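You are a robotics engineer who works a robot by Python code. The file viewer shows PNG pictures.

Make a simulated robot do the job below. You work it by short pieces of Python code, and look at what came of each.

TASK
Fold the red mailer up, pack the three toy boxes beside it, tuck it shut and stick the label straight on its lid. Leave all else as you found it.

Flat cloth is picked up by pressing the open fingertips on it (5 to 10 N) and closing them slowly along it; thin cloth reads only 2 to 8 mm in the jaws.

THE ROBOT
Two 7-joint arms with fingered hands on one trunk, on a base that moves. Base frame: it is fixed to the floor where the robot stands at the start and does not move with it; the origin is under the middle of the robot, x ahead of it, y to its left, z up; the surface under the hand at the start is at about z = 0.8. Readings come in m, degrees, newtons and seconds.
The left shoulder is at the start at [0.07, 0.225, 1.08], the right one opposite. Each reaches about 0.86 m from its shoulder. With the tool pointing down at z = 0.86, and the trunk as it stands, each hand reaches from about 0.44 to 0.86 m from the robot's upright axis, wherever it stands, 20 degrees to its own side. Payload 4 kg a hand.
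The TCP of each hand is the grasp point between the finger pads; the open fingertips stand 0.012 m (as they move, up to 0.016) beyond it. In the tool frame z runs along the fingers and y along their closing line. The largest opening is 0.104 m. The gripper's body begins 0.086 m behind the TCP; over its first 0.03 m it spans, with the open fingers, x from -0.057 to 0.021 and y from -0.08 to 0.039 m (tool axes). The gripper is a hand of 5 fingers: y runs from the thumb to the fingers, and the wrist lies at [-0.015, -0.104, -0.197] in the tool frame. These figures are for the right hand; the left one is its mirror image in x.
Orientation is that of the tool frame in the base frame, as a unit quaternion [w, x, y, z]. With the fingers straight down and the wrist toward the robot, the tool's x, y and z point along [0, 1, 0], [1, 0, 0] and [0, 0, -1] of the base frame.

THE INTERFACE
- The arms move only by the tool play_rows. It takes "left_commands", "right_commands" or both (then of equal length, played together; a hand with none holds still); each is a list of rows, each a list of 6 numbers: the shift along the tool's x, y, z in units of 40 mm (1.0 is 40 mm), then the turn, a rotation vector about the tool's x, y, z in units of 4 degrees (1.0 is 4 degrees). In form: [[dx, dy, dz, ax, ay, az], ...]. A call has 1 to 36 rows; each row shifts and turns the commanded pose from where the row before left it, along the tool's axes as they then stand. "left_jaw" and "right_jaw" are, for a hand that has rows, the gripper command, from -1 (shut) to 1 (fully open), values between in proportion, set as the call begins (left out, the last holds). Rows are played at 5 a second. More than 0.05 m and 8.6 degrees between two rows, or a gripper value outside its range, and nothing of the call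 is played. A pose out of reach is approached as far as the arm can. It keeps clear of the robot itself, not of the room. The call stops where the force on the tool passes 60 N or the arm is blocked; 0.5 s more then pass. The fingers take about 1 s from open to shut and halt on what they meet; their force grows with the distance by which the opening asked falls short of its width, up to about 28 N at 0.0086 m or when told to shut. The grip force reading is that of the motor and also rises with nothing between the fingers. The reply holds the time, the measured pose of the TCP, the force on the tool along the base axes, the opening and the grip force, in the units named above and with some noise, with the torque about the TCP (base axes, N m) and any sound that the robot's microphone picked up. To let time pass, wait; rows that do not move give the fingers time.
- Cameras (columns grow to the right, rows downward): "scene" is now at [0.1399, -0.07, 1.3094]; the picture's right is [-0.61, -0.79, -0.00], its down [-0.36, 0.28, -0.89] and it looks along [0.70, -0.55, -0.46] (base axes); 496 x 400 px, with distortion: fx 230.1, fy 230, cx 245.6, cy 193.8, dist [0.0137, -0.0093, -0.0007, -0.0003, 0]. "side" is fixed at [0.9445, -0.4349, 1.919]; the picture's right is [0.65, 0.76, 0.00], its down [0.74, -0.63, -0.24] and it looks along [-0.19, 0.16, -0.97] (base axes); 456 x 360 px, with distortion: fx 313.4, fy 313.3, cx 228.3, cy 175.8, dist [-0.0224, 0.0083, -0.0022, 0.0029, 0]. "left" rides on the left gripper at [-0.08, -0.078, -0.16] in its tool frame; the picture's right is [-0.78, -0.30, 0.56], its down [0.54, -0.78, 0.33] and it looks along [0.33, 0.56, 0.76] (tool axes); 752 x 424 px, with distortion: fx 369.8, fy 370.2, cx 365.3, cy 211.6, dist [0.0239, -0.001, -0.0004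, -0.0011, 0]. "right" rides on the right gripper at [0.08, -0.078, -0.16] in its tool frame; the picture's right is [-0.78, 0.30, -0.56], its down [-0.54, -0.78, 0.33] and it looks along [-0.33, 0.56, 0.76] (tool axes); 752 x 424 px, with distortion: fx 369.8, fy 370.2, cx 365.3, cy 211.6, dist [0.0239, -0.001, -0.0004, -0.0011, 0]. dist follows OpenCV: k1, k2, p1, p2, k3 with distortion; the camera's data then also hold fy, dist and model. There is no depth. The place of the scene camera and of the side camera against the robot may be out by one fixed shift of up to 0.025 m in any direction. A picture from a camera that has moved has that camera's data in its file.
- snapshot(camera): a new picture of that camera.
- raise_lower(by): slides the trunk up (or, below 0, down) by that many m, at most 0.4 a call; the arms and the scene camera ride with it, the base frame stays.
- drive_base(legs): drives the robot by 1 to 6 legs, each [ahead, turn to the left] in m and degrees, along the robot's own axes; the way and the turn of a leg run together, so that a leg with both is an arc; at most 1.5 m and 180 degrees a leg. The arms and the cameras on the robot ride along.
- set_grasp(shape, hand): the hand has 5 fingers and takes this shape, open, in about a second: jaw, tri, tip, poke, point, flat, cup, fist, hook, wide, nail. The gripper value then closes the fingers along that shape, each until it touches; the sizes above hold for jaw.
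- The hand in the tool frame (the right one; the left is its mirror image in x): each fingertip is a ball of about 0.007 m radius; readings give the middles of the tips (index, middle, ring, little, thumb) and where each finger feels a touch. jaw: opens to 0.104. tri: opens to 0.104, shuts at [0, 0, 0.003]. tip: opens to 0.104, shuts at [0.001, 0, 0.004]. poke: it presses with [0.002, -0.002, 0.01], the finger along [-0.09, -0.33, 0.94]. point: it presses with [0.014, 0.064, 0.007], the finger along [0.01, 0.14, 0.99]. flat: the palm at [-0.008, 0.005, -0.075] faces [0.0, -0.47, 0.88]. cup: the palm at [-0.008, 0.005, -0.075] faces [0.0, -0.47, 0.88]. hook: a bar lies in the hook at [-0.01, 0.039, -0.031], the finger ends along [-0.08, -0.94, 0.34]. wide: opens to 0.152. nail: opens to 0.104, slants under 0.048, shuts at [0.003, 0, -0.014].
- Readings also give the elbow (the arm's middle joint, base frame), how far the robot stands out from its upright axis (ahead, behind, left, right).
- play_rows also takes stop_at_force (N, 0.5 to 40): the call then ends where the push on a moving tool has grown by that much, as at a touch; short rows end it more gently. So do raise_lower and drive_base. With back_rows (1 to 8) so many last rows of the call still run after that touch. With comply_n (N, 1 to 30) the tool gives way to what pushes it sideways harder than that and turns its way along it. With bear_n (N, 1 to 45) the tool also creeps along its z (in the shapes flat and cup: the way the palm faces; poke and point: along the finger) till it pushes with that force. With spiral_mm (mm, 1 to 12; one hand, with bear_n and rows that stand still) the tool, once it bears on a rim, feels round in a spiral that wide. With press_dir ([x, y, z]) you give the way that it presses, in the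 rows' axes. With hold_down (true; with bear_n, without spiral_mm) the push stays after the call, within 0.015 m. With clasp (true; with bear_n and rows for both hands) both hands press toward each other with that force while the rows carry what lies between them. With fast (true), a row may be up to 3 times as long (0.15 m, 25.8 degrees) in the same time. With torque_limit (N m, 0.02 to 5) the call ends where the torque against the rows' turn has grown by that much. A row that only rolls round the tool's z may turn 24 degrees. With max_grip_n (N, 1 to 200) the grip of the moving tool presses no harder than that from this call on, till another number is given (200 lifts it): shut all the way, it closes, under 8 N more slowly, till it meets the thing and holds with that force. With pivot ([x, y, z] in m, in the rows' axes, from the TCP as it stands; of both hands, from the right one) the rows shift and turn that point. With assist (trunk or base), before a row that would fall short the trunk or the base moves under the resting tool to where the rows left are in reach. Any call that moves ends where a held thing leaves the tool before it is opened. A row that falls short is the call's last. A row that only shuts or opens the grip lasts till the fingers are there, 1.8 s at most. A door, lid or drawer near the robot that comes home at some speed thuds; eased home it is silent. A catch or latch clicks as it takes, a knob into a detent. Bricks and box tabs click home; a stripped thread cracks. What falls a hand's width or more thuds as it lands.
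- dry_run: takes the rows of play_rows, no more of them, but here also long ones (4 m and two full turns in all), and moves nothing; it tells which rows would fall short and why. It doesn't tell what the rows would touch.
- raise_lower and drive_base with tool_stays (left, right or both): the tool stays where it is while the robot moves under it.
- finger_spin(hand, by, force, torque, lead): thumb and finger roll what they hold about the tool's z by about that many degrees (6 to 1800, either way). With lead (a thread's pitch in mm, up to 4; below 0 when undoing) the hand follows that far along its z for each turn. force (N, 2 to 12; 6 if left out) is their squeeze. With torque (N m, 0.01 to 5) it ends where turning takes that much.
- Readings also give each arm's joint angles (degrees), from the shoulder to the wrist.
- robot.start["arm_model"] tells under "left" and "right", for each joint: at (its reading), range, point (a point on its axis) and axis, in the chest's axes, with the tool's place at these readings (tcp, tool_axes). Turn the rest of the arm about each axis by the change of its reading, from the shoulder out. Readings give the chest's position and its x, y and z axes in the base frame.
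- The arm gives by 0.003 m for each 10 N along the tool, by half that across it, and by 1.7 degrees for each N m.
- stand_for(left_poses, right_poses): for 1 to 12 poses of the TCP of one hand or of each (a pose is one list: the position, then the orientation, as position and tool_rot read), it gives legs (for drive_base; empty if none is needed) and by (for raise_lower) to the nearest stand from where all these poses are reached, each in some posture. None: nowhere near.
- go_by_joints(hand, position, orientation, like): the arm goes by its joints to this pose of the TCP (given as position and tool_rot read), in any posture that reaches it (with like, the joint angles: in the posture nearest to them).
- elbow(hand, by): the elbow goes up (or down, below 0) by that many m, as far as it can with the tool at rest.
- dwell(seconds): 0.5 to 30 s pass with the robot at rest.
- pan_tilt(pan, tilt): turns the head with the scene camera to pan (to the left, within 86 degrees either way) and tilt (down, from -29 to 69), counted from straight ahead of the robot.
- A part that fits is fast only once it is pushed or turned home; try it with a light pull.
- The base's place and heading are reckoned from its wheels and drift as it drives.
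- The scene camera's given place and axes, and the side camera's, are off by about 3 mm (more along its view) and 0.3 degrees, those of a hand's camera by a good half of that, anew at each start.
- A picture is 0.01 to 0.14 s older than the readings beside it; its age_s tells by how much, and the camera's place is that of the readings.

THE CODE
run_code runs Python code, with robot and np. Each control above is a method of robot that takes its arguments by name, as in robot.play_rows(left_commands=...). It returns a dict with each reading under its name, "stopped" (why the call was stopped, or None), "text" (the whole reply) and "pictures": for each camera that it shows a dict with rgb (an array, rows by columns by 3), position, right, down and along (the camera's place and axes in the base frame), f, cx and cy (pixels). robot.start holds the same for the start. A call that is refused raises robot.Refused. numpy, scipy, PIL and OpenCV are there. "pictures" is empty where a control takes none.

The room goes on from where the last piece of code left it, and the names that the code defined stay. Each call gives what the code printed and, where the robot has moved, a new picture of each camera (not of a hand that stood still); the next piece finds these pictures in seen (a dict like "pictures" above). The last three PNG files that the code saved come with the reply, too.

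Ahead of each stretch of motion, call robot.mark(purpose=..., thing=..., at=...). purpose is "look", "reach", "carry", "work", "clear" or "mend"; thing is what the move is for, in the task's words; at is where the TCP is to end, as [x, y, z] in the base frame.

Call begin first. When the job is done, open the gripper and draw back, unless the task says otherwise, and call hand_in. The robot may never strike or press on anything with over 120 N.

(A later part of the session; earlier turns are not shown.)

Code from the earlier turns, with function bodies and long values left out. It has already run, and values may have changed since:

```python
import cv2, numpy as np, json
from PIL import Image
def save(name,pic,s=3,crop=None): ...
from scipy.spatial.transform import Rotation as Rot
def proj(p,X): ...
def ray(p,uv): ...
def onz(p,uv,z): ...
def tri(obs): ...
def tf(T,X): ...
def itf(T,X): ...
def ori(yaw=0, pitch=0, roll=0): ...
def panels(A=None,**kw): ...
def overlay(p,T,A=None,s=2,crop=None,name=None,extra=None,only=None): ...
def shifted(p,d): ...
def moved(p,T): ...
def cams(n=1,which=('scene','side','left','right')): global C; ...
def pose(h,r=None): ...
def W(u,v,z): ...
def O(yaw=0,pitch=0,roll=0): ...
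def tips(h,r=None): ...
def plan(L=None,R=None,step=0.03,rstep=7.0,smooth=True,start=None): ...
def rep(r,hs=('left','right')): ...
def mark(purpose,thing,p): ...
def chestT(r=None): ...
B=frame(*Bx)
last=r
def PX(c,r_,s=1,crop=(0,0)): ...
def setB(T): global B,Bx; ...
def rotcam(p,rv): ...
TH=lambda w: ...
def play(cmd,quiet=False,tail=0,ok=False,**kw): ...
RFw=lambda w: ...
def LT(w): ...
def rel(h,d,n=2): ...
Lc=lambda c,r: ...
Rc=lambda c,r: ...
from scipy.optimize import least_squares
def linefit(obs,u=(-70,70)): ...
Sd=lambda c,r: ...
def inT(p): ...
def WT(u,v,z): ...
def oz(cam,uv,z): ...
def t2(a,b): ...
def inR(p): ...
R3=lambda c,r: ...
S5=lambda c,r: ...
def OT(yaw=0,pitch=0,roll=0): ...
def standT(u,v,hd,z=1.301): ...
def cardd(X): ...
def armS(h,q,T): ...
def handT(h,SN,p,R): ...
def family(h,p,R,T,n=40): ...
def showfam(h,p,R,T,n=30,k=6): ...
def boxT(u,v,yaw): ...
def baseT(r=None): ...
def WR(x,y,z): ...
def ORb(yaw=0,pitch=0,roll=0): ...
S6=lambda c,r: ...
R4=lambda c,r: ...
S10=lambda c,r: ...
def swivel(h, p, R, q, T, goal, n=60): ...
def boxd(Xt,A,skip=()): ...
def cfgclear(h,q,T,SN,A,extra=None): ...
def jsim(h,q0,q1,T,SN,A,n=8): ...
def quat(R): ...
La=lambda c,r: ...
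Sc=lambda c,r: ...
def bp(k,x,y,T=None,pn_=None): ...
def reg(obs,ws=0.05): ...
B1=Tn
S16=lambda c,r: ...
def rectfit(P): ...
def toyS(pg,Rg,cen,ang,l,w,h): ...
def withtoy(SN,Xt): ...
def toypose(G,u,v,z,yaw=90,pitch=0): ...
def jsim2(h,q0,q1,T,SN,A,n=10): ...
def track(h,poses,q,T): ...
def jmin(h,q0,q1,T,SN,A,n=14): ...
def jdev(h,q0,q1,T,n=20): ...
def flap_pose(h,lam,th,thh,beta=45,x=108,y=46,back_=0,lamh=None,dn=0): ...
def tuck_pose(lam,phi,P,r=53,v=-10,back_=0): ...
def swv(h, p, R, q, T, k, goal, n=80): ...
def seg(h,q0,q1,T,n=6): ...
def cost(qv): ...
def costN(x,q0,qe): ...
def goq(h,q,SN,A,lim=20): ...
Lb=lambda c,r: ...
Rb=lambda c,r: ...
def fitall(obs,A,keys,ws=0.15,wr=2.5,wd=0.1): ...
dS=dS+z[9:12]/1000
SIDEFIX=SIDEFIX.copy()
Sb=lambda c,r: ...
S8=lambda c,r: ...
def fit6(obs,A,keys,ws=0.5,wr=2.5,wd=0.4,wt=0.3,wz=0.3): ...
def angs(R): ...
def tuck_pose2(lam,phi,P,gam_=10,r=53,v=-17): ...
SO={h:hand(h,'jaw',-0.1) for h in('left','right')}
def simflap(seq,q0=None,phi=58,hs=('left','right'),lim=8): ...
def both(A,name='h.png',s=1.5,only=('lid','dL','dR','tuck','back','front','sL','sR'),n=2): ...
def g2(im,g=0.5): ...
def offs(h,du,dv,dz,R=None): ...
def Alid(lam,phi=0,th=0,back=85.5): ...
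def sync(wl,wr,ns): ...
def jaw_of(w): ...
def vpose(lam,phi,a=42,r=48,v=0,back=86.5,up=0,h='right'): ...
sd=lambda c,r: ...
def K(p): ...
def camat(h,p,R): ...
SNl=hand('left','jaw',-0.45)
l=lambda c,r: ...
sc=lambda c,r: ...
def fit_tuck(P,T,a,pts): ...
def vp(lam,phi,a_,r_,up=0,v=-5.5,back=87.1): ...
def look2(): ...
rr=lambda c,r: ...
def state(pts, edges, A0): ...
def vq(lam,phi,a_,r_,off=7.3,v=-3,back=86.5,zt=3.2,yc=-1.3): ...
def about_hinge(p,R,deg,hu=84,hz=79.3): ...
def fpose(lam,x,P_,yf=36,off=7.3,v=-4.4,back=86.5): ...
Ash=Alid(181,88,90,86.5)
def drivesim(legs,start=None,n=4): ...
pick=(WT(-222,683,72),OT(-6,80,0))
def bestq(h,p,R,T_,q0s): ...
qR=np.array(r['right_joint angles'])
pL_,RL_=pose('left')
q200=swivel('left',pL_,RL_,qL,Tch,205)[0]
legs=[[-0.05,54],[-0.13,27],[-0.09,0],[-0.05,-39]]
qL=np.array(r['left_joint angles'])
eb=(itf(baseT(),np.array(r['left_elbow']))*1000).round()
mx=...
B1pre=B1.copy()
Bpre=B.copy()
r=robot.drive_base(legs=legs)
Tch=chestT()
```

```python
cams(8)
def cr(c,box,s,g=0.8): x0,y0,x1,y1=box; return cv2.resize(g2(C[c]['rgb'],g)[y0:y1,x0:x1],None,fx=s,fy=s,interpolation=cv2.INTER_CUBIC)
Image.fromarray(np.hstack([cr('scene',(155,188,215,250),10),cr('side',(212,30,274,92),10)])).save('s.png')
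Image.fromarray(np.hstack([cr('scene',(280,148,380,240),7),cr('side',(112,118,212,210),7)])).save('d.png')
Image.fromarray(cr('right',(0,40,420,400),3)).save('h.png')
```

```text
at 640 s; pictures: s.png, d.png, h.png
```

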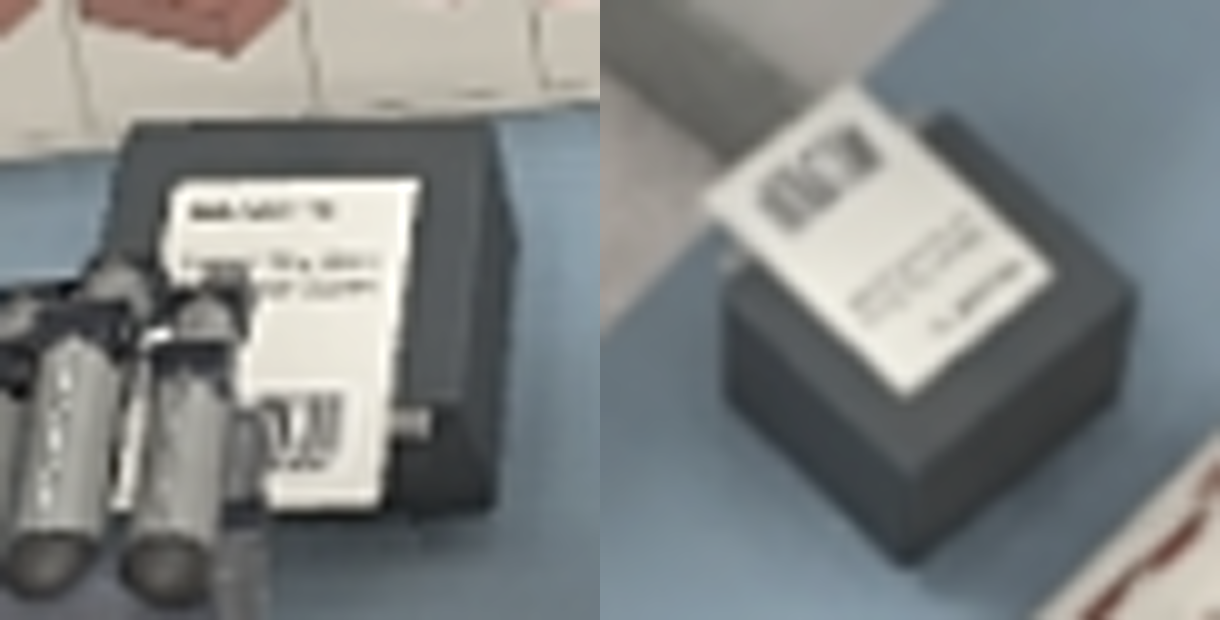

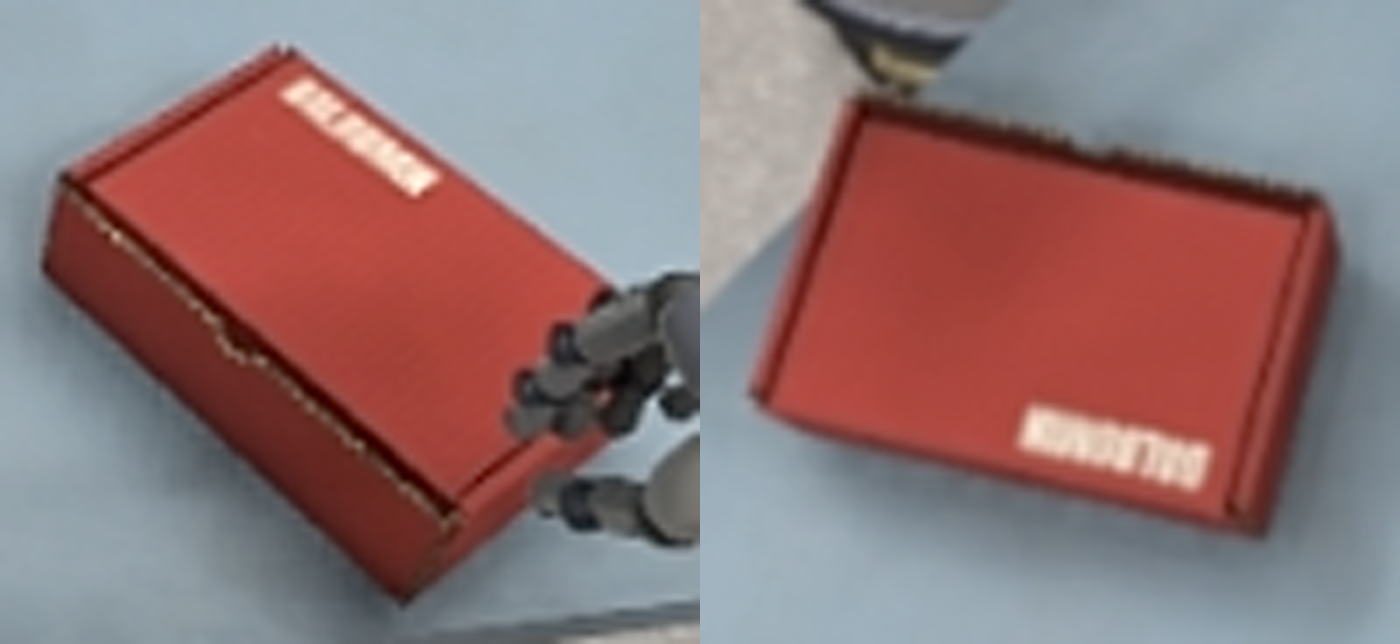

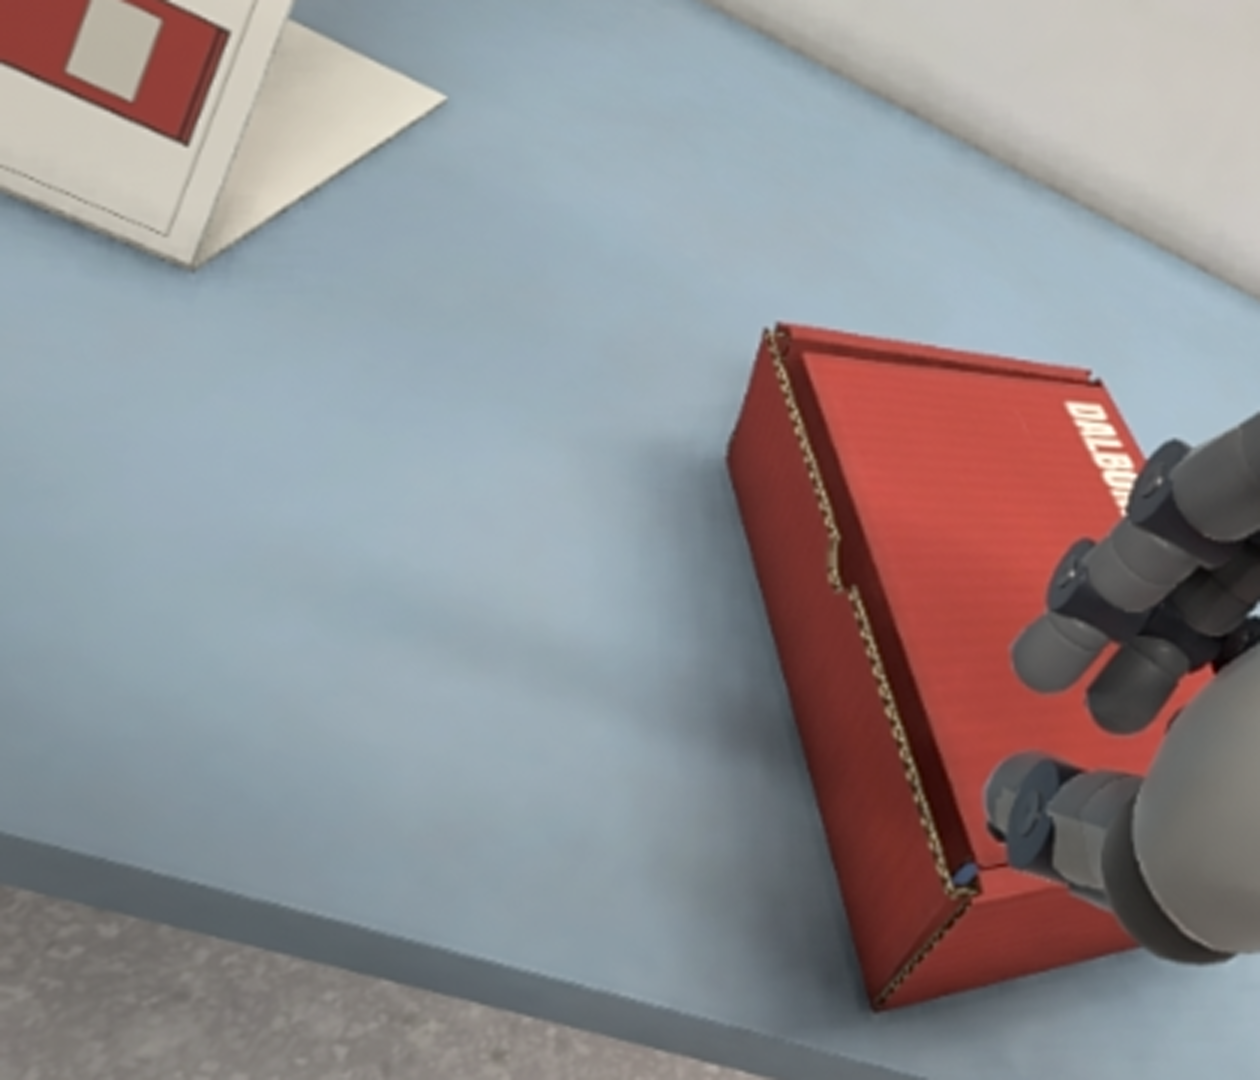

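```python
s1=lambda c,r:PX(c,r,10,(155,188)); d1=lambda c,r:PX(c-600,r,10,(212,30)); s2=lambda c,r:PX(c,r,7,(280,148)); d2=lambda c,r:PX(c-700,r,7,(112,118)); r3=lambda c,r:PX(c,r,3,(0,40)); f25=lambda c,r:PX(c,r,2.5,(0,0))
boxobs=[('right','front',-77.5,123,r3(768,333)),('right','front',-77.5,-123,r3(951,893)),('right','front',0,-123,r3(876,1003)),('right','front',0,123,r3(729,461)),('right','back',78.5,123,r3(1097,381)),('right','lid',155.5,114.5,r3(803,354)),('right','lid',155.5,-114.5,r3(977,866)),
('scene','front',0,123,s2(45,270)),('scene','front',0,-123,s2(402,600)),('scene','front',-77.5,123,s2(63,182)),('scene','front',-77.5,-123,s2(449,523)),('scene','back',78.5,123,s2(290,50)),('scene','lid',155.5,114.5,s2(86,181)),('scene','lid',155.5,-114.5,s2(449,497)),
('side','lid',155.5,-114.5,d2(864,122)),('side','lid',155.5,114.5,d2(1303,217)),('side','back',0,123,d2(1262,538)),('side','back',78.5,-123,d2(756,402))]
free={'cardBR':[('right',r3(192,268)),('scene',f25(584,490)),('side',f25(590,284))],'plate':[('right',r3(447,98)),('side',f25(684,361))],'cardTR':[('left',np.array([554.5,208.])),('scene',f25(567,274))],'cardTL':[('scene',f25(221,297)),('side',f25(896,43))],
'Lfr':[('scene',s1(419,180)),('side',d1(903,398))],'Lfl':[('scene',s1(172,181)),('side',d1(1056,274))],'Lnr':[('scene',s1(381,508)),('side',d1(700,203))],'Lnl':[('scene',s1(111,508)),('side',d1(850,78))],
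'Dfr':[('scene',s1(489,121)),('side',d1(910,472))],'Dfl':[('scene',s1(133,124)),('side',d1(1139,290))],'Dnr':[('scene',s1(463,405)),('side',d1(722,287))],'bar_r':[('scene',s1(428,420)),('side',d1(726,264))],
'Tfr':[('scene',f25(966,274))],'Tnr':[('scene',f25(1207,553)),('side',f25(80,607))]}
free={k:v for k,v in free.items() if len(v)>1}; keys=list(free)
X0=np.array([tri([(C[c],uv) for c,uv in free[k]]) if False else onz(C[free[k][0][0]],free[k][0][1],0.85) if k!='cardTR' else WT(102,509,262) for k in keys])
def mk(y):
    d=np.eye(4); d[:3,:3]=Rot.from_euler('z',y[2],degrees=True).as_matrix(); d[:2,3]=y[:2]/1000; Tb=Bpre@d
    e=np.eye(4); e[:3,:3]=Rot.from_euler('z',y[5],degrees=True).as_matrix(); e[:3,3]=np.r_[y[3:5],y[6]]/1000; Ts=B1pre@e@np.linalg.inv(B1pre)
    P={'side':moved(C['side'],Ts),'scene':rotcam(shifted(C['scene'],y[7:10]/1000),y[18:21]),'left':rotcam(C['left'],y[10:13]),'right':rotcam(C['right'],y[13:16])}
    return Tb,Ts,P,dict(Ash,lid=Ash['lid']+y[16],front=85+y[17]),X0+y[21:].reshape(-1,3)/1000
def f(y):
    Tb,Ts,P,Aa,X=mk(y); pn=panels(Aa); out=[proj(P[c],tf(Tb@pn[k][0],np.array([x,yy,0])/1000))[0]-uv for c,k,x,yy,uv in boxobs]
    out+=[proj(P[c],X[i])[0]-uv for i,k in enumerate(keys) for c,uv in free[k]]
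    zz=[(X[keys.index(k)][2]-0.801)*1000-v for k,v in(('cardBR',0),('plate',1),('Tnr',-1))]
    return np.concatenate(out+[np.array(zz)*0.7,y[6:7]*0.3,y[7:10]*0.2,y[10:16]*3,y[16:18]*0.5,y[18:21]*4])
s=least_squares(f,np.full(21+3*len(keys),1e-3),loss='soft_l1',f_scale=1.0); y=s.x; Tb,Ts,PP,Aa,X=mk(y)
print('box',y[:3].round(1),'side drift',y[3:7].round(2),'scene',y[7:10].round(1),y[18:21].round(2),'L,R',y[10:16].round(2),'lid,front',y[16:18].round(1)); print(s.fun[:2*len(boxobs)].round(1)); print(s.fun[2*len(boxobs):-18].round(1))
B1n=Ts@B1pre; LM={k:X[i] for i,k in enumerate(keys)}
for k in keys: print(k,(itf(B1n,LM[k])*1000).round(1))
```

```text
box [ 2.8 -0.2 -0.8] side drift [-1.27 -2.83 -0.66 -0.89] scene [-0.7  0.5 -1.2] [-0.24  0.1  -0.02] L,R [-0.   -0.    0.01  0.06 -0.48  0.01] lid,front [0.6 0.3]
[ 0.  -1.   0.2  0.3 -1.  -0.1 -0.1  0.6  0.6 -0.4 -0.1  0.3  0.6 -0.3
  0.4  0.7 -0.3 -0.1 -0.4  0.3 -0.4 -0.1  0.  -0.2  0.6  0.8 -0.  -0.1
  0.5 -0.1  0.1  0.1 -0.1 -0.1 -0.1  0.4]
[-0.  -0.1  0.1  0.  -0.2 -0.  -0.1  0.1  0.   0.2 -0.   0.   0.   0.
  0.3  0.2  0.2 -0.3  0.1  0.   0.1 -0.1  0.1  0.1  0.1 -0.1 -0.1 -0.
 -0.1  0.1 -0.2 -0.1 -0.2  0.2 -0.1 -0.  -0.1  0.  -0.1 -0.  -0.1  0.1
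 -0.3 -0.1 -0.4  0.2 -0.1 -0.  -0.1  0.   0.6 -0.9  0.2 -0.6]
cardBR [-47.6 516.4   0.7]
plate [143.  514.8   2. ]
cardTR [102.7 513.6 263.7]
cardTL [103.4 936.3 263.6]
Lfr [-126.8  641.2   72.2]
Lfl [-117.7  719.6   73.2]
Lnr [-241.6  653.4   70.5]
Lnl [-233.3  730.5   74.4]
Dfr [-104.8  619.    71.3]
Dfl [-90.6 735.2  70.9]
Dnr [-210.5  629.8   71.6]
bar_r [-215.3  639.2   72.4]
Tnr [-263.9 -330.5   -0.5]
at 640 s; pictures: none, as the robot has not moved
```

```python
B1=B1n; SIDEFIX=Ts@SIDEFIX; setB(Tb); dS=np.array(dS)+y[7:10]/1000; Ash=Aa
Lc=np.mean([inT(LM[k]) for k in('Lfr','Lfl','Lnr','Lnl')],0); ax=(inT(LM['Lfr'])+inT(LM['Lfl'])-inT(LM['Lnr'])-inT(LM['Lnl']))/2; Ly=np.degrees(np.arctan2(ax[1],ax[0])); print(Lc,Ly,np.linalg.norm(ax))
TL=np.eye(4); TL[:3,:3]=B1[:3,:3]@Rot.from_euler('z',Ly,degrees=True).as_matrix(); TL[:3,3]=WT(*Lc)
def WL(u,v,z): return tf(TL,np.array([u,v,z])/1000)
def OL(yaw=0,pitch=0,roll=0): return TL[:3,:3]@ori(yaw,pitch,roll)
print('left now in label frame',(itf(TL,pose('left')[0])*1000).round())
pick=(WL(-50,0,2),OL(0,80,0)); pre=(WL(-85,0,2),OL(0,80,0)); place_=(W(-38,0,122),O(0,63,0))
Tch=chestT()
for dz in(0,-0.07):
    T_=Tch.copy(); T_[2,3]+=dz; print(dz)
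    for P_ in(pre,pick,place_): bestq('left',*P_,T_,[last['left_joint angles']])
cmd=plan(L=[pre,pick,(WL(-80,0,60),OL(0,70,0)),place_],step=0.045,rstep=8); r_=robot.dry_run(**cmd); print(len(cmd['left_commands']),r_['text'][:900])
```

```text
[-179.85   686.175   72.575] -5.725365801736658 115.777826028994
left now in label frame [-104.  -38.  151.]
0
   left [  -3.   33.  -59.   80. -116.  -84.  141.] err 0.0 elb robot [  63.  393. -285.] tcp [-264.  695.   75.] elb [-593.  923.  219.] box 425/idx card 216/thumb
   left [   1.   32.  -59.   77. -114.  -81.  143.] err 0.0 elb robot [  85.  386. -288.] tcp [-230.  691.   75.] elb [-572.  914.  216.] box 406/idx card 183/thumb
   left [  52.  -21. -116.   12. -106.  -48.  170.] err 15.5 elb robot [ 302.   92. -194.] tcp [-108.  224.  124.] elb [-396.  593.  310.] box 19/thumb card 182/wrist
-0.07
   left [  -9.   39.  -52.   98. -115.  -76.  133.] err 0.0 elb robot [  40.  422. -264.] tcp [-264.  695.   75.] elb [-612.  955.  171.] box 425/idx card 216/thumb
   left [  -5.   38.  -51.   95. -113.  -73.  134.] err 0.0 elb robot [  60.  415. -270.] tcp [-230.  691.   75.] elb [-593.  946.  164.] box 406/idx card 183/thumb
   left [  60.   -7. -104.   45.  -98.  -38.  170.] err 1.5 elb robot [ 349.  168. -168.] tcp [-119.  216.  122.] elb [-339.  662.  266.] box 17/thumb card 179/wrist
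17 left hand would fall short: row 17 (row 17: joint 7 at its end (1 is at the shoulder); short by 0.036 m and 2.0 degrees; the last pose is in reach with the trunk moved by -0.1 m; with assist the robot looks for a place from which the rows are in reach)
left fingertips at the last pose, as now bent (base frame): [[0.531, -0.364, 0.942], [0.545, -0.354, 0.943], [0.556, -0.342, 0.945], [0.562, -0.324, 0.951], [0.524, -0.344, 0.903]]
at 640 s; pictures: scene, side
```

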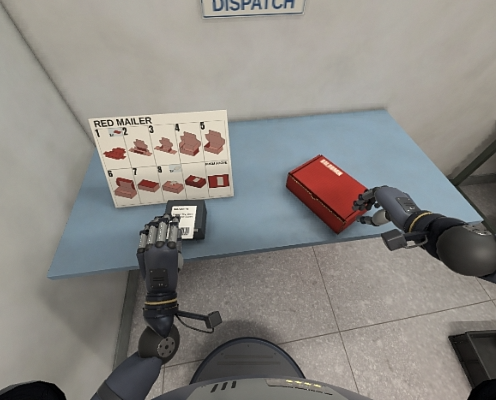

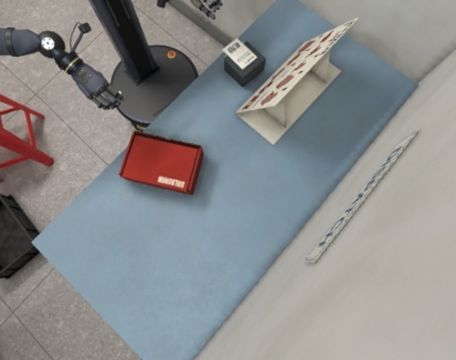

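```python
mark('reach','label',pick[0])
r=robot.set_grasp(shape='tri',hand='left'); rep(r,('left',)); print(r['left_fingertips'])
pre=(WL(-84,0,2),OL(0,80,0))
r=play(plan(L=[(WL(-104,-14,62),OL(0,79,0)),(WL(-97,-2,14),OL(0,80,0)),pre],step=0.026),tail=1,left_jaw=jaw_of(28)); print(r['left_fingertips'],'elbow',inT(r['left_elbow']))
cams(5)
cs=[LM[k] for k in('Lfr','Lfl','Lnr','Lnl','Dnr','bar_r')]
overlay(C['left'],None,None,1.6,name='h.png',extra=cs); overlay(C['scene'],None,None,8,(130,185,240,300),'s.png',extra=cs+list(tips('left')))
overlay(C['side'],None,None,8,(180,0,290,100),'d.png',extra=cs+list(tips('left')))
```

```text
t 640.9 stopped: None base [-0.0992, -0.1137, 0.9] chest z 1.3044
  > stops so far: 1, the hardest at 64 N
  left tcp [-507.4   64.2  223.1] F [0.5 0.8 0.3] w 0.0986 g 0.0 idx [-490.5   74.5  275.9] thumb [-514.5   53.8  166.2] q [ -32   20  -24  120 -131  -44  129] elb [-918. -232.  227.]
[[-0.0085, 0.0556, 0.0044], [0.009, 0.0578, 0.0041], [0.025, -0.0071, -0.0513], [0.0365, -0.0093, -0.0569], [0.0003, -0.0583, 0.0017]]
t 643.0 stopped: None base [-0.0992, -0.1137, 0.9] chest z 1.3045
  > left joints allow a turn about the tool's z of: [150.0, -50.0]
  > stops so far: 1, the hardest at 64 N
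  left tcp [-528.6  102.9   76.7] F [-0.2  0.1 -0.2] w 0.0285 g 0.0 idx [-518.   104.8   95.6] thumb [-529.3  102.2   54.5] q [ -16   23  -34   81 -137  -70  151] elb [-884. -155.  203.]
[[-0.0077, 0.0199, 0.0042], [0.0091, 0.0215, 0.0037], [0.025, -0.0072, -0.055], [0.0363, -0.0081, -0.0618], [0.0002, -0.022, 0.0029]] elbow [-660.6  885.   204.3]
at 643 s; pictures: scene, left, side, h.png, s.png, d.png
```

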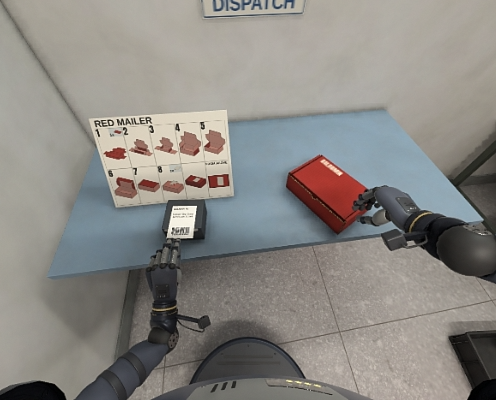

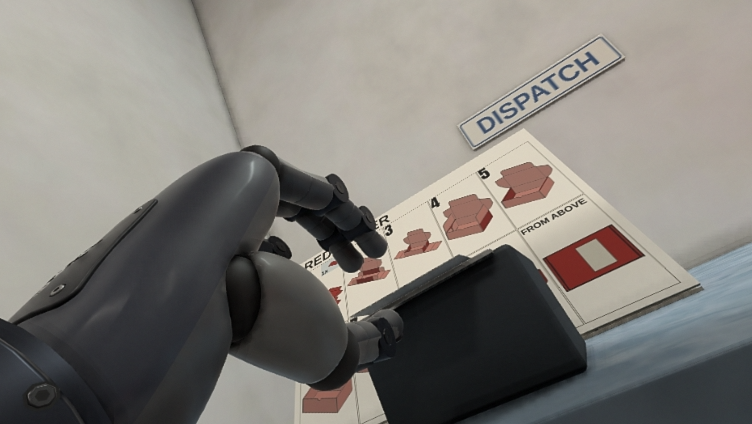

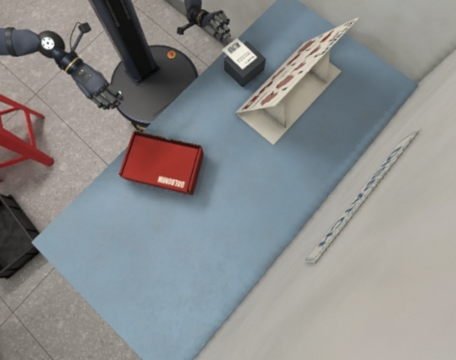

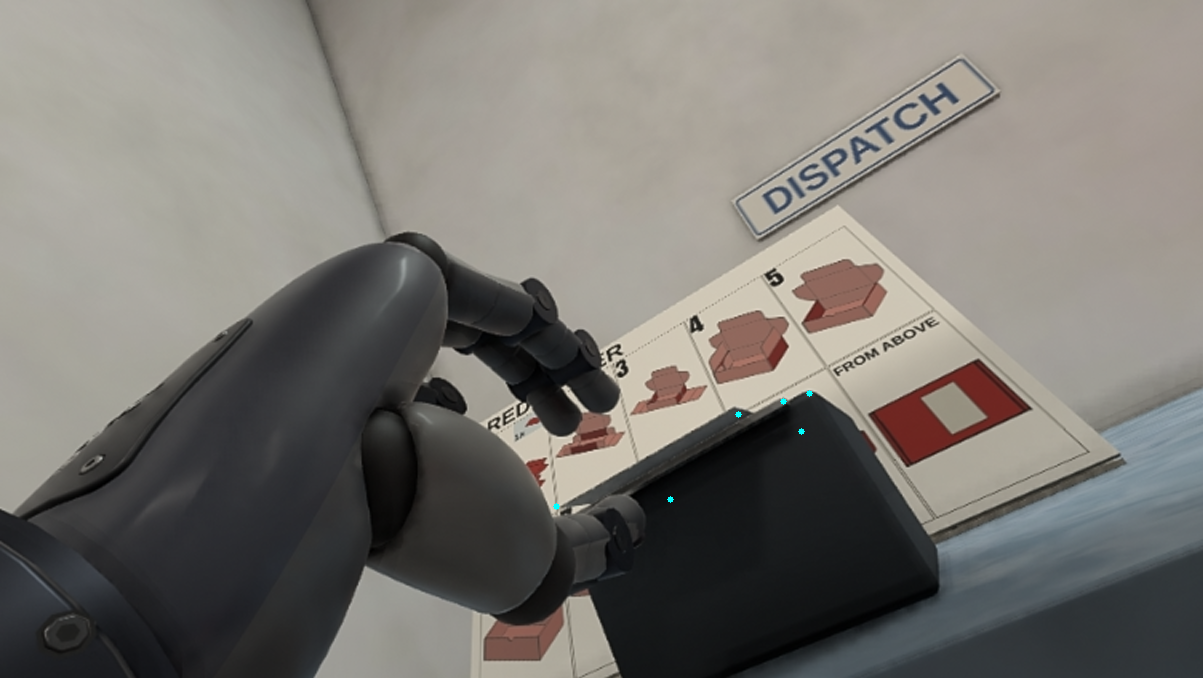

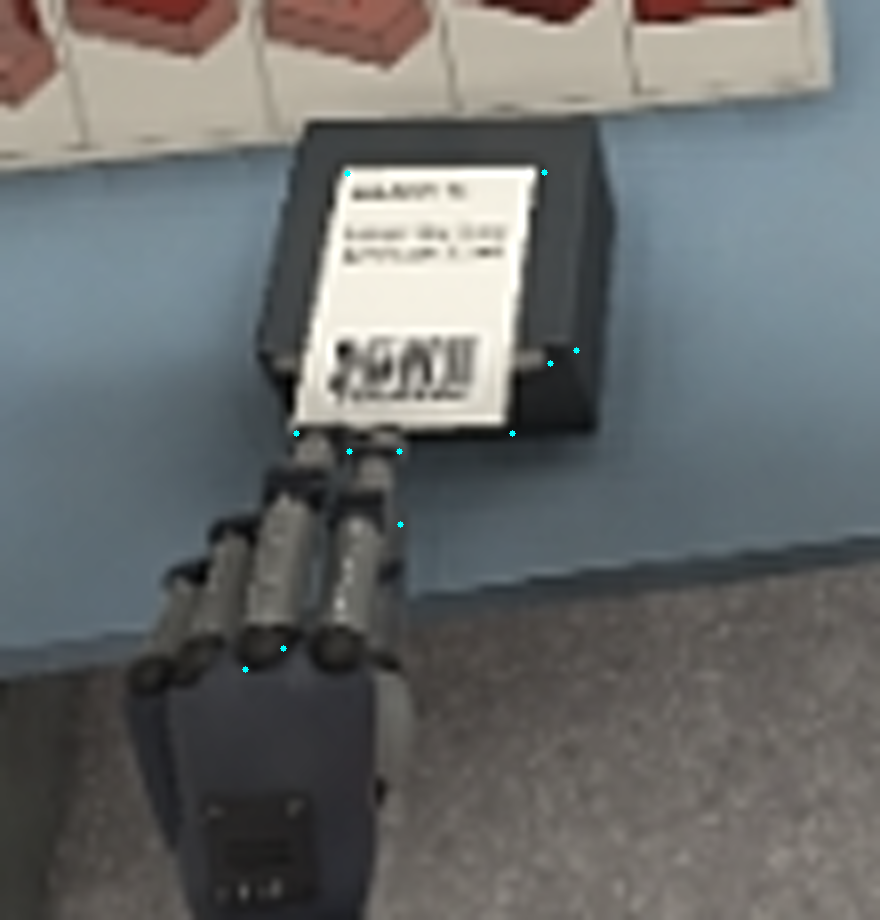

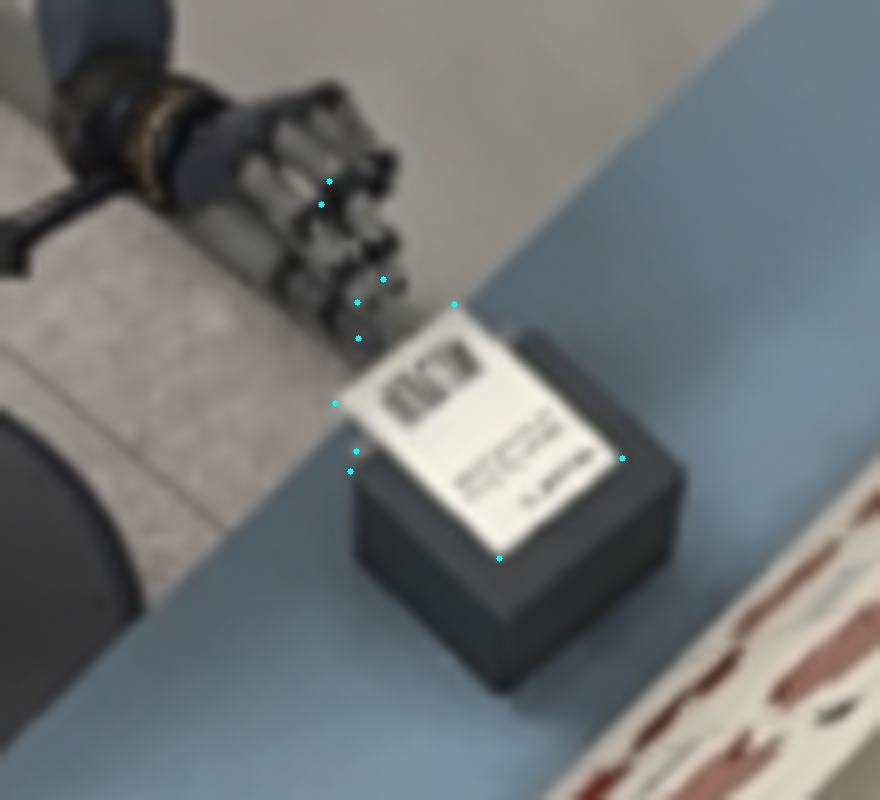

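```python
uv=np.array([735,407])/1.6; o=np.array(C['left']['position']); d=ray(C['left'],uv); oL=itf(TL,o); dL=TL[:3,:3].T@d; print('near right corner by hand camera',((oL+dL*(-0.0575-oL[0])/dL[0])*1000).round(1))
pick=(WL(-49.5,-2,3),OL(0,80,0))
r=play(plan(L=[pick],step=0.012),stop_at_force=3)
print((itf(TL,pose('left')[0])*1000).round(1))
r=play(dict(left_commands=[[0]*6]*2),left_jaw=-1,max_grip_n=12); print(r['left_fingertips'],r.get('left_touch'))
cams(4)
save('h.png',g2(C['left']['rgb'],0.7),3,(250,180,620,400)); save('s.png',C['scene'],8,(130,185,240,300))
```

```text
near right corner by hand camera [-57.5 -39.1   0.4]
t 645.0 stopped: None base [-0.0992, -0.1137, 0.9] chest z 1.3022
  > left joints allow a turn about the tool's z of: [150.0, -50.0]
  > stops so far: 1, the hardest at 64 N
  left tcp [-505.8  129.7   72.5] F [ 0.1 -0.4 -0.8] w 0.0286 g 0.1 idx [-495.1  131.7   91.4] thumb [-506.5  129.1   50.3] q [ -11   22  -34   77 -136  -68  151] elb [-859. -143.  195.]
[-49.8  -2.4   0.8]
t 647.0 stopped: None base [-0.0992, -0.1137, 0.9] chest z 1.3022
  > left_mean force: [-0.06, -0.02, 0.55]
  > left_touch: [[-0.009, 0.0013, 0.0045], [0.009, 0.0013, 0.0042], -, -, [0.0002, 0.0002, 0.0012]]
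  > right_mean force: [0.09, 0.04, -0.01]
  > left joints allow a turn about the tool's z of: [150.0, -50.0]
  > stops so far: 1, the hardest at 64 N
  left tcp [-504.9  129.8   74. ] F [0.6 0.5 1.3] w 0.001 g 11.9 idx [-494.8  128.8   79.5] thumb [-504.2  131.    68.4] q [ -11   22  -34   77 -136  -68  152] elb [-859. -143.  195.]
[[-0.0089, 0.0063, 0.0038], [0.009, 0.0062, 0.0032], [0.0252, -0.007, -0.0581], [0.0361, -0.0078, -0.0648], [0.0, -0.0053, 0.0023]] [[-0.009, 0.0013, 0.0045], [0.009, 0.0013, 0.0042], None, None, [0.0002, 0.0002, 0.0012]]
at 647 s; pictures: scene, left, side, h.png, s.png
```

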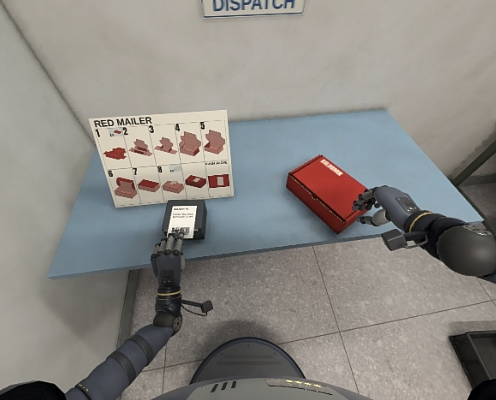

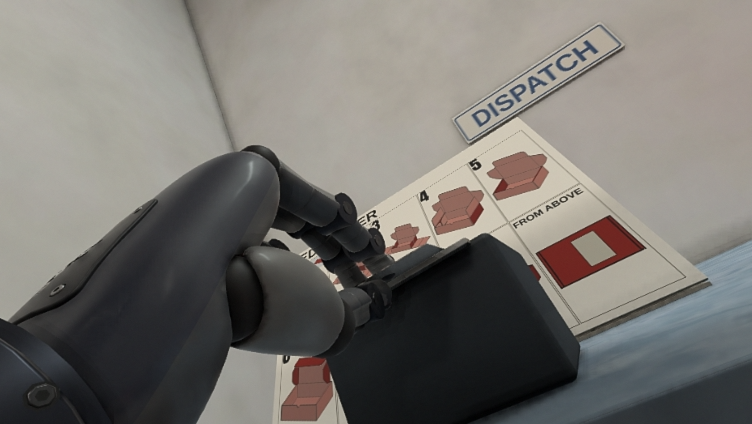

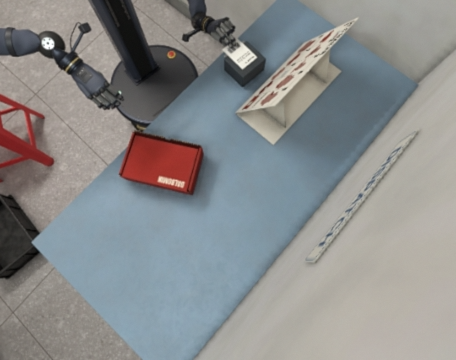

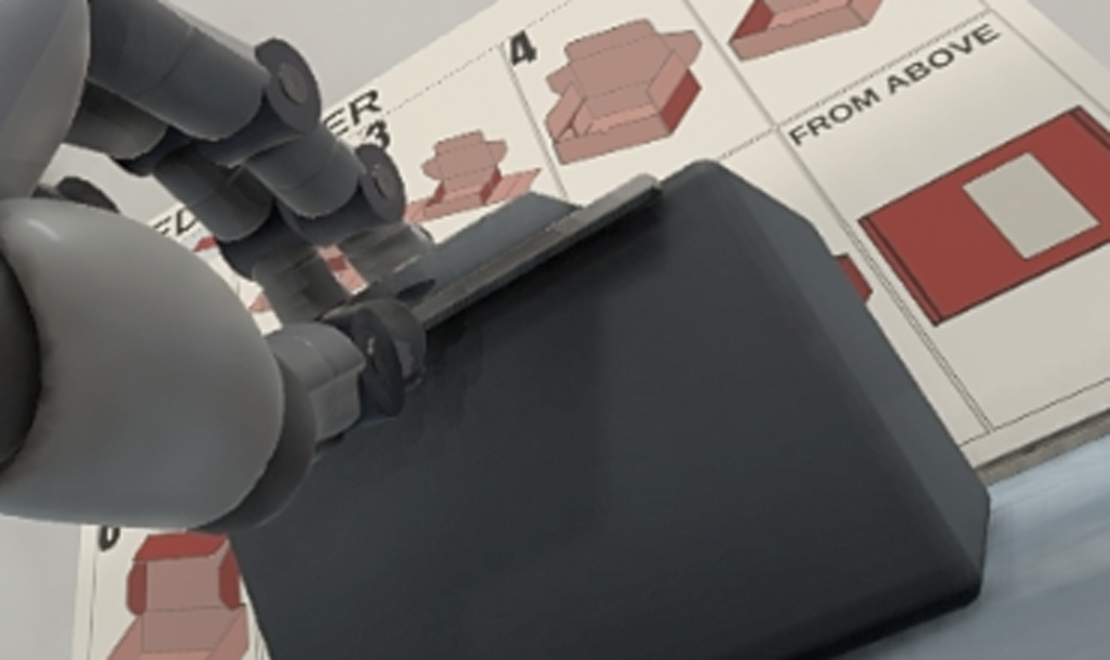

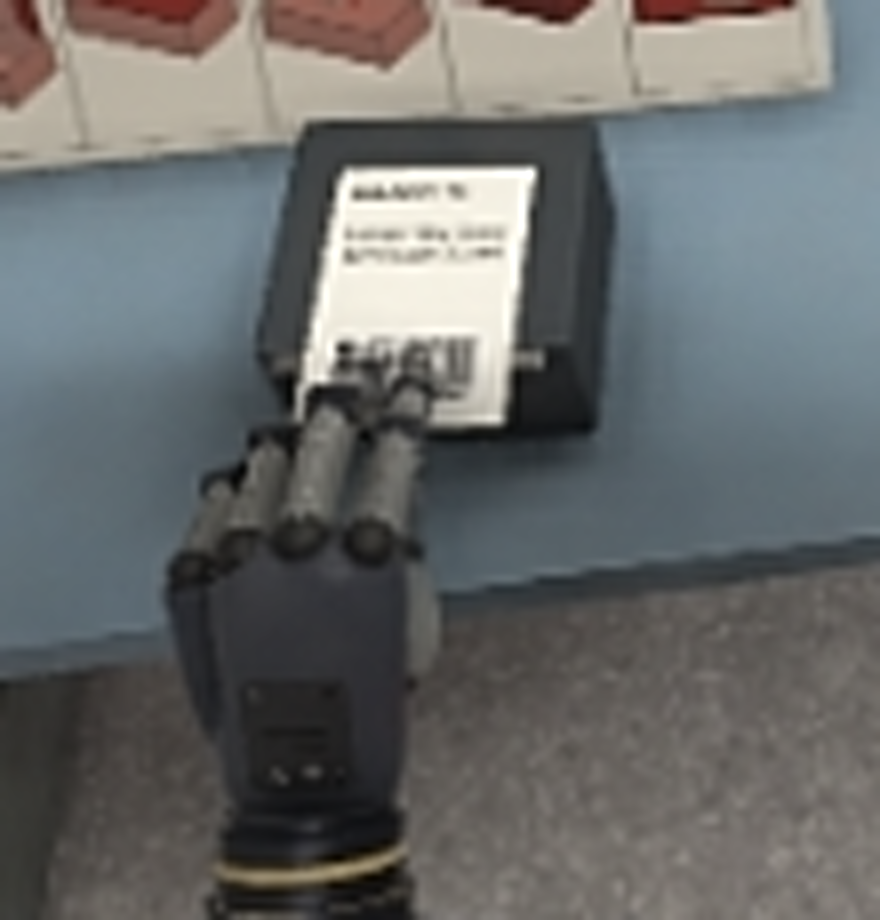

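```python
mark('work','label',WL(-75,-2,36))
ws=[(WL(-54,-2,8),OL(0,79,0)),(WL(-66,-2,24),OL(0,77,0)),(WL(-76,-2,38),OL(0,76,0))]
r=play(sync(ws,None,[2,3,2]),tail=2,stop_at_force=7,ok=True); print(r['left_fingertips'],r.get('left_touch'),r['left_wrist_torque'])
cams(4)
save('h.png',g2(C['left']['rgb'],0.7),3,(250,180,620,400)); save('s.png',C['scene'],8,(130,185,240,300)); save('d.png',C['side'],8,(180,0,290,100))
```

```text
t 648.3 stopped: stopped in row 3 (left hand): the force on the tool changed by as much as was asked; the commanded pose now lies on the row's line, as far along as the tool got base [-0.0993, -0.1137, 0.9] chest z 1.3022
  > left_touch: [[-0.0092, 0.0013, 0.0046], [0.0088, 0.0008, 0.0026], -, -, [-0.0003, 0.0007, 0.0025]]
  > left joints allow a turn about the tool's z of: [150.0, -50.0]
  > stops so far: 1, the hardest at 64 N
  > stopped in row 3 (left hand): the force on the tool changed by as much as was asked; the commanded pose now lies on the row's line, as far along as the tool got
  left tcp [-507.2  127.7   79. ] F [-0.6 -0.7  1. ] w 0.0008 g 11.6 idx [-497.   126.7   84.4] thumb [-506.5  128.7   73.4] q [ -12   22  -34   79 -135  -67  150] elb [-866. -139.  197.]
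[[-0.0089, 0.0063, 0.0038], [0.0077, 0.006, 0.0028], [0.0246, -0.0058, -0.0659], [0.0372, -0.005, -0.0695], [0.0, -0.0053, 0.0023]] [[-0.0092, 0.0013, 0.0046], [0.0088, 0.0008, 0.0026], None, None, [-0.0003, 0.0007, 0.0025]] [-0.02, -0.03, -0.02]
at 648 s; pictures: scene, left, side, h.png, s.png, d.png
```

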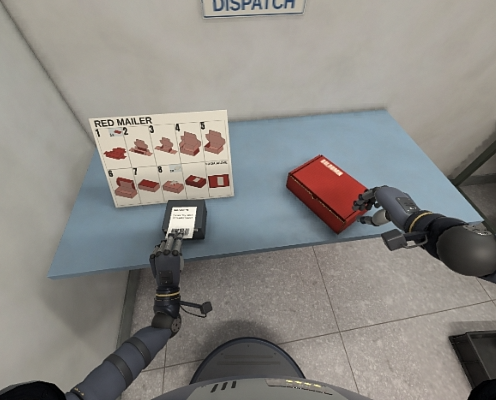

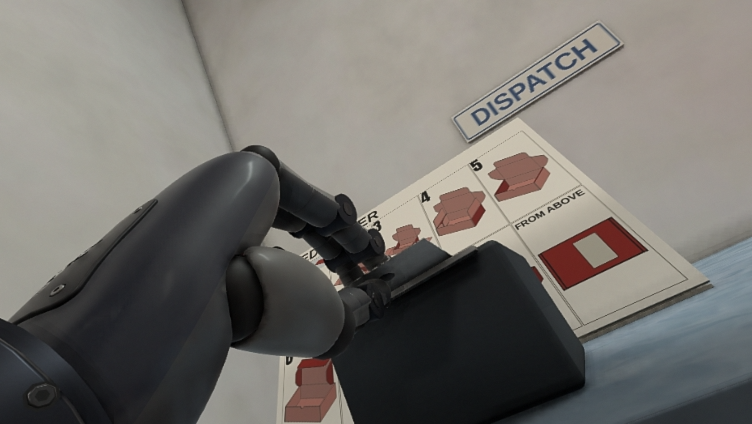

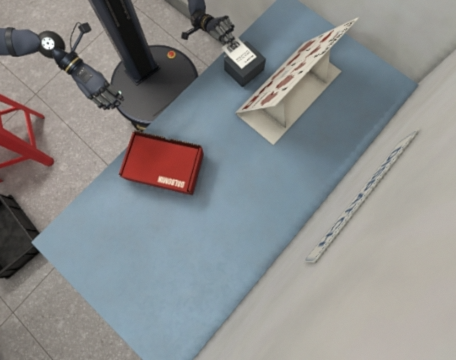

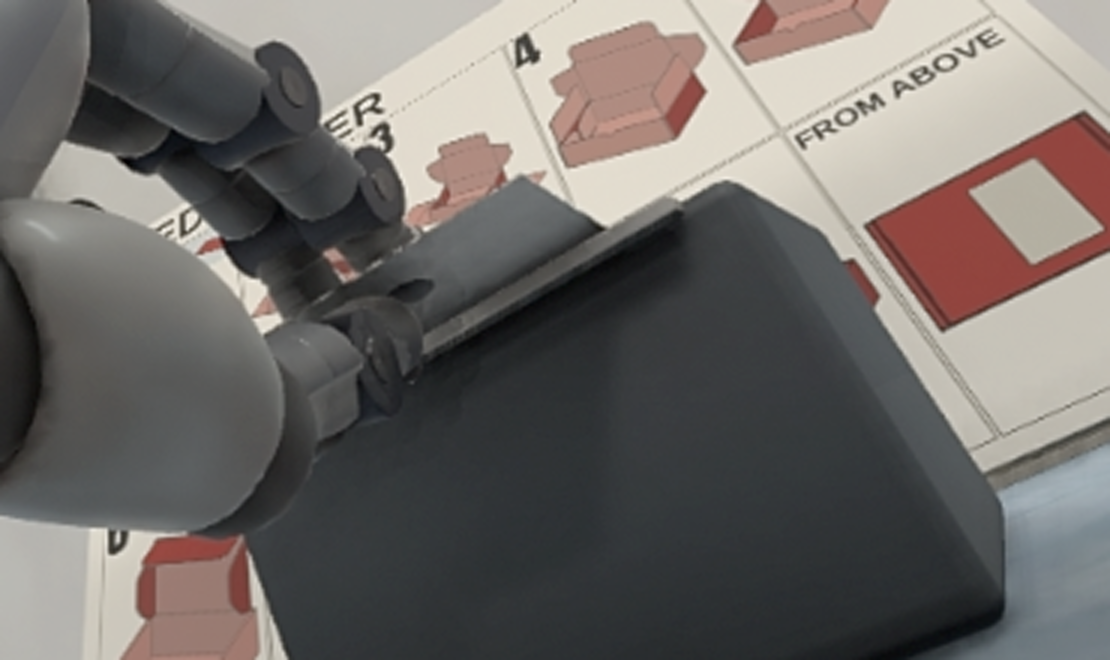

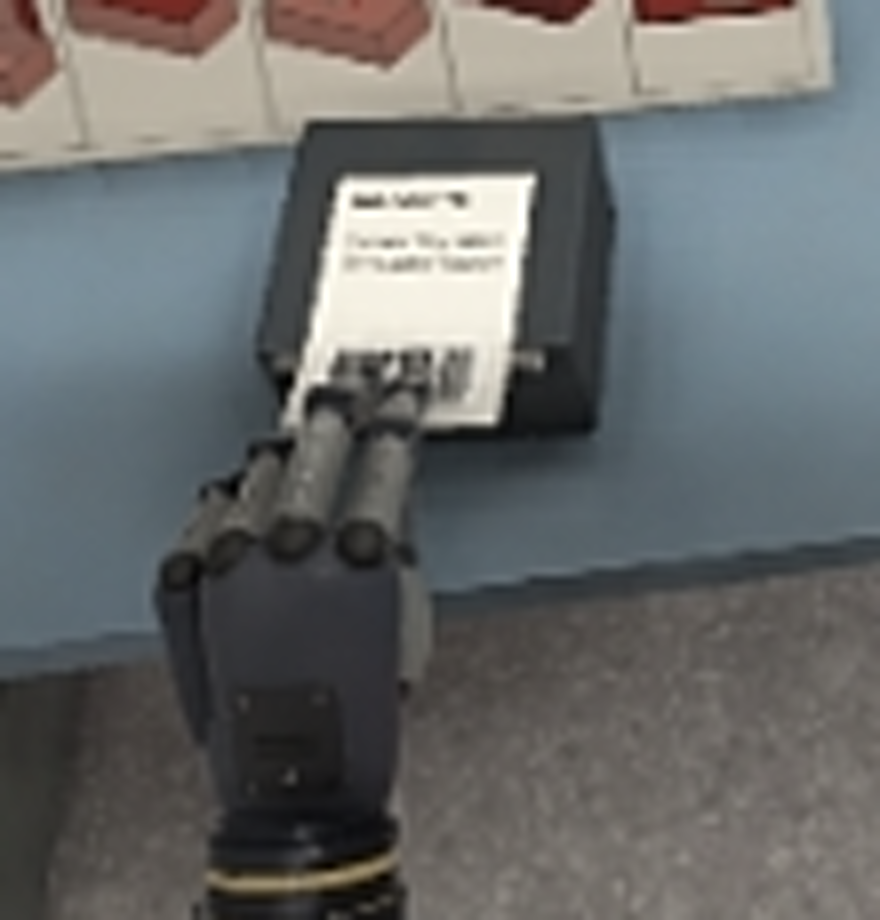

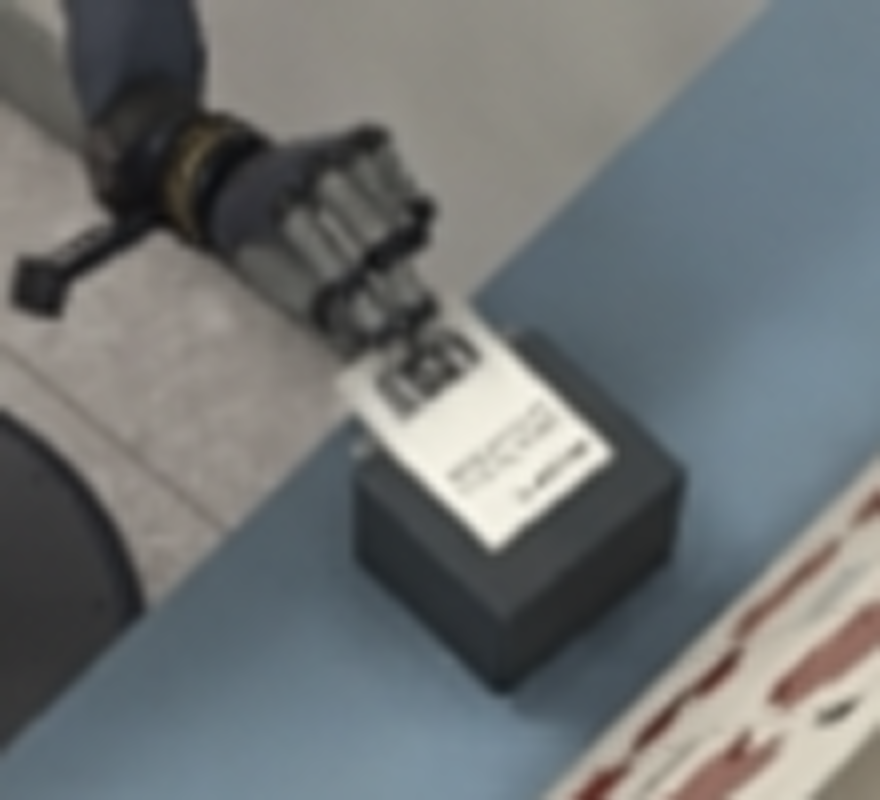

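```python
ws=[(WL(-62,-2,24),OL(0,77,0)),(WL(-70,-2,50),OL(0,76,0)),(WL(-74,-4,85),OL(0,76,0))]
mark('carry','label',place_[0])
r=play(sync(ws,None,[2,2,3]),tail=2,stop_at_force=9,ok=True); print(r['left_fingertips'],r.get('left_touch'),r['left_wrist_torque'])
cams(4)
save('h.png',g2(C['left']['rgb'],0.7),3,(250,180,620,424)); save('s.png',C['scene'],8,(110,175,230,290)); save('d.png',C['side'],8,(180,0,290,100))
```

```text
t 652.1 stopped: None base [-0.0992, -0.1137, 0.9] chest z 1.3026
  > left_mean force: [0.55, 0.33, -0.08]
  > left_touch: [[-0.0083, 0.0005, 0.0035], [0.0091, 0.0018, 0.0032], -, -, [0.0, 0.0004, 0.0016]]
  > right_mean force: [0.21, -0.07, 0.49]
  > left joints allow a turn about the tool's z of: [150.0, -110.0]
  > stops so far: 1, the hardest at 64 N
  left tcp [-520.5  110.2  154.9] F [0.2 0.1 0.6] w 0.0006 g 11.7 idx [-510.3  109.5  160.2] thumb [-520.   111.   149.2] q [ -23   27  -28  104 -128  -55  139] elb [-920. -170.  224.]
[[-0.0089, 0.0063, 0.0038], [0.0095, 0.0049, 0.0034], [0.025, -0.0038, -0.0647], [0.0365, -0.0061, -0.0716], [0.0, -0.0053, 0.0023]] [[-0.0083, 0.0005, 0.0035], [0.0091, 0.0018, 0.0032], None, None, [0.0, 0.0004, 0.0016]] [0.0, 0.02, 0.02]
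at 652 s; pictures: scene, left, side, h.png, s.png, d.png
```

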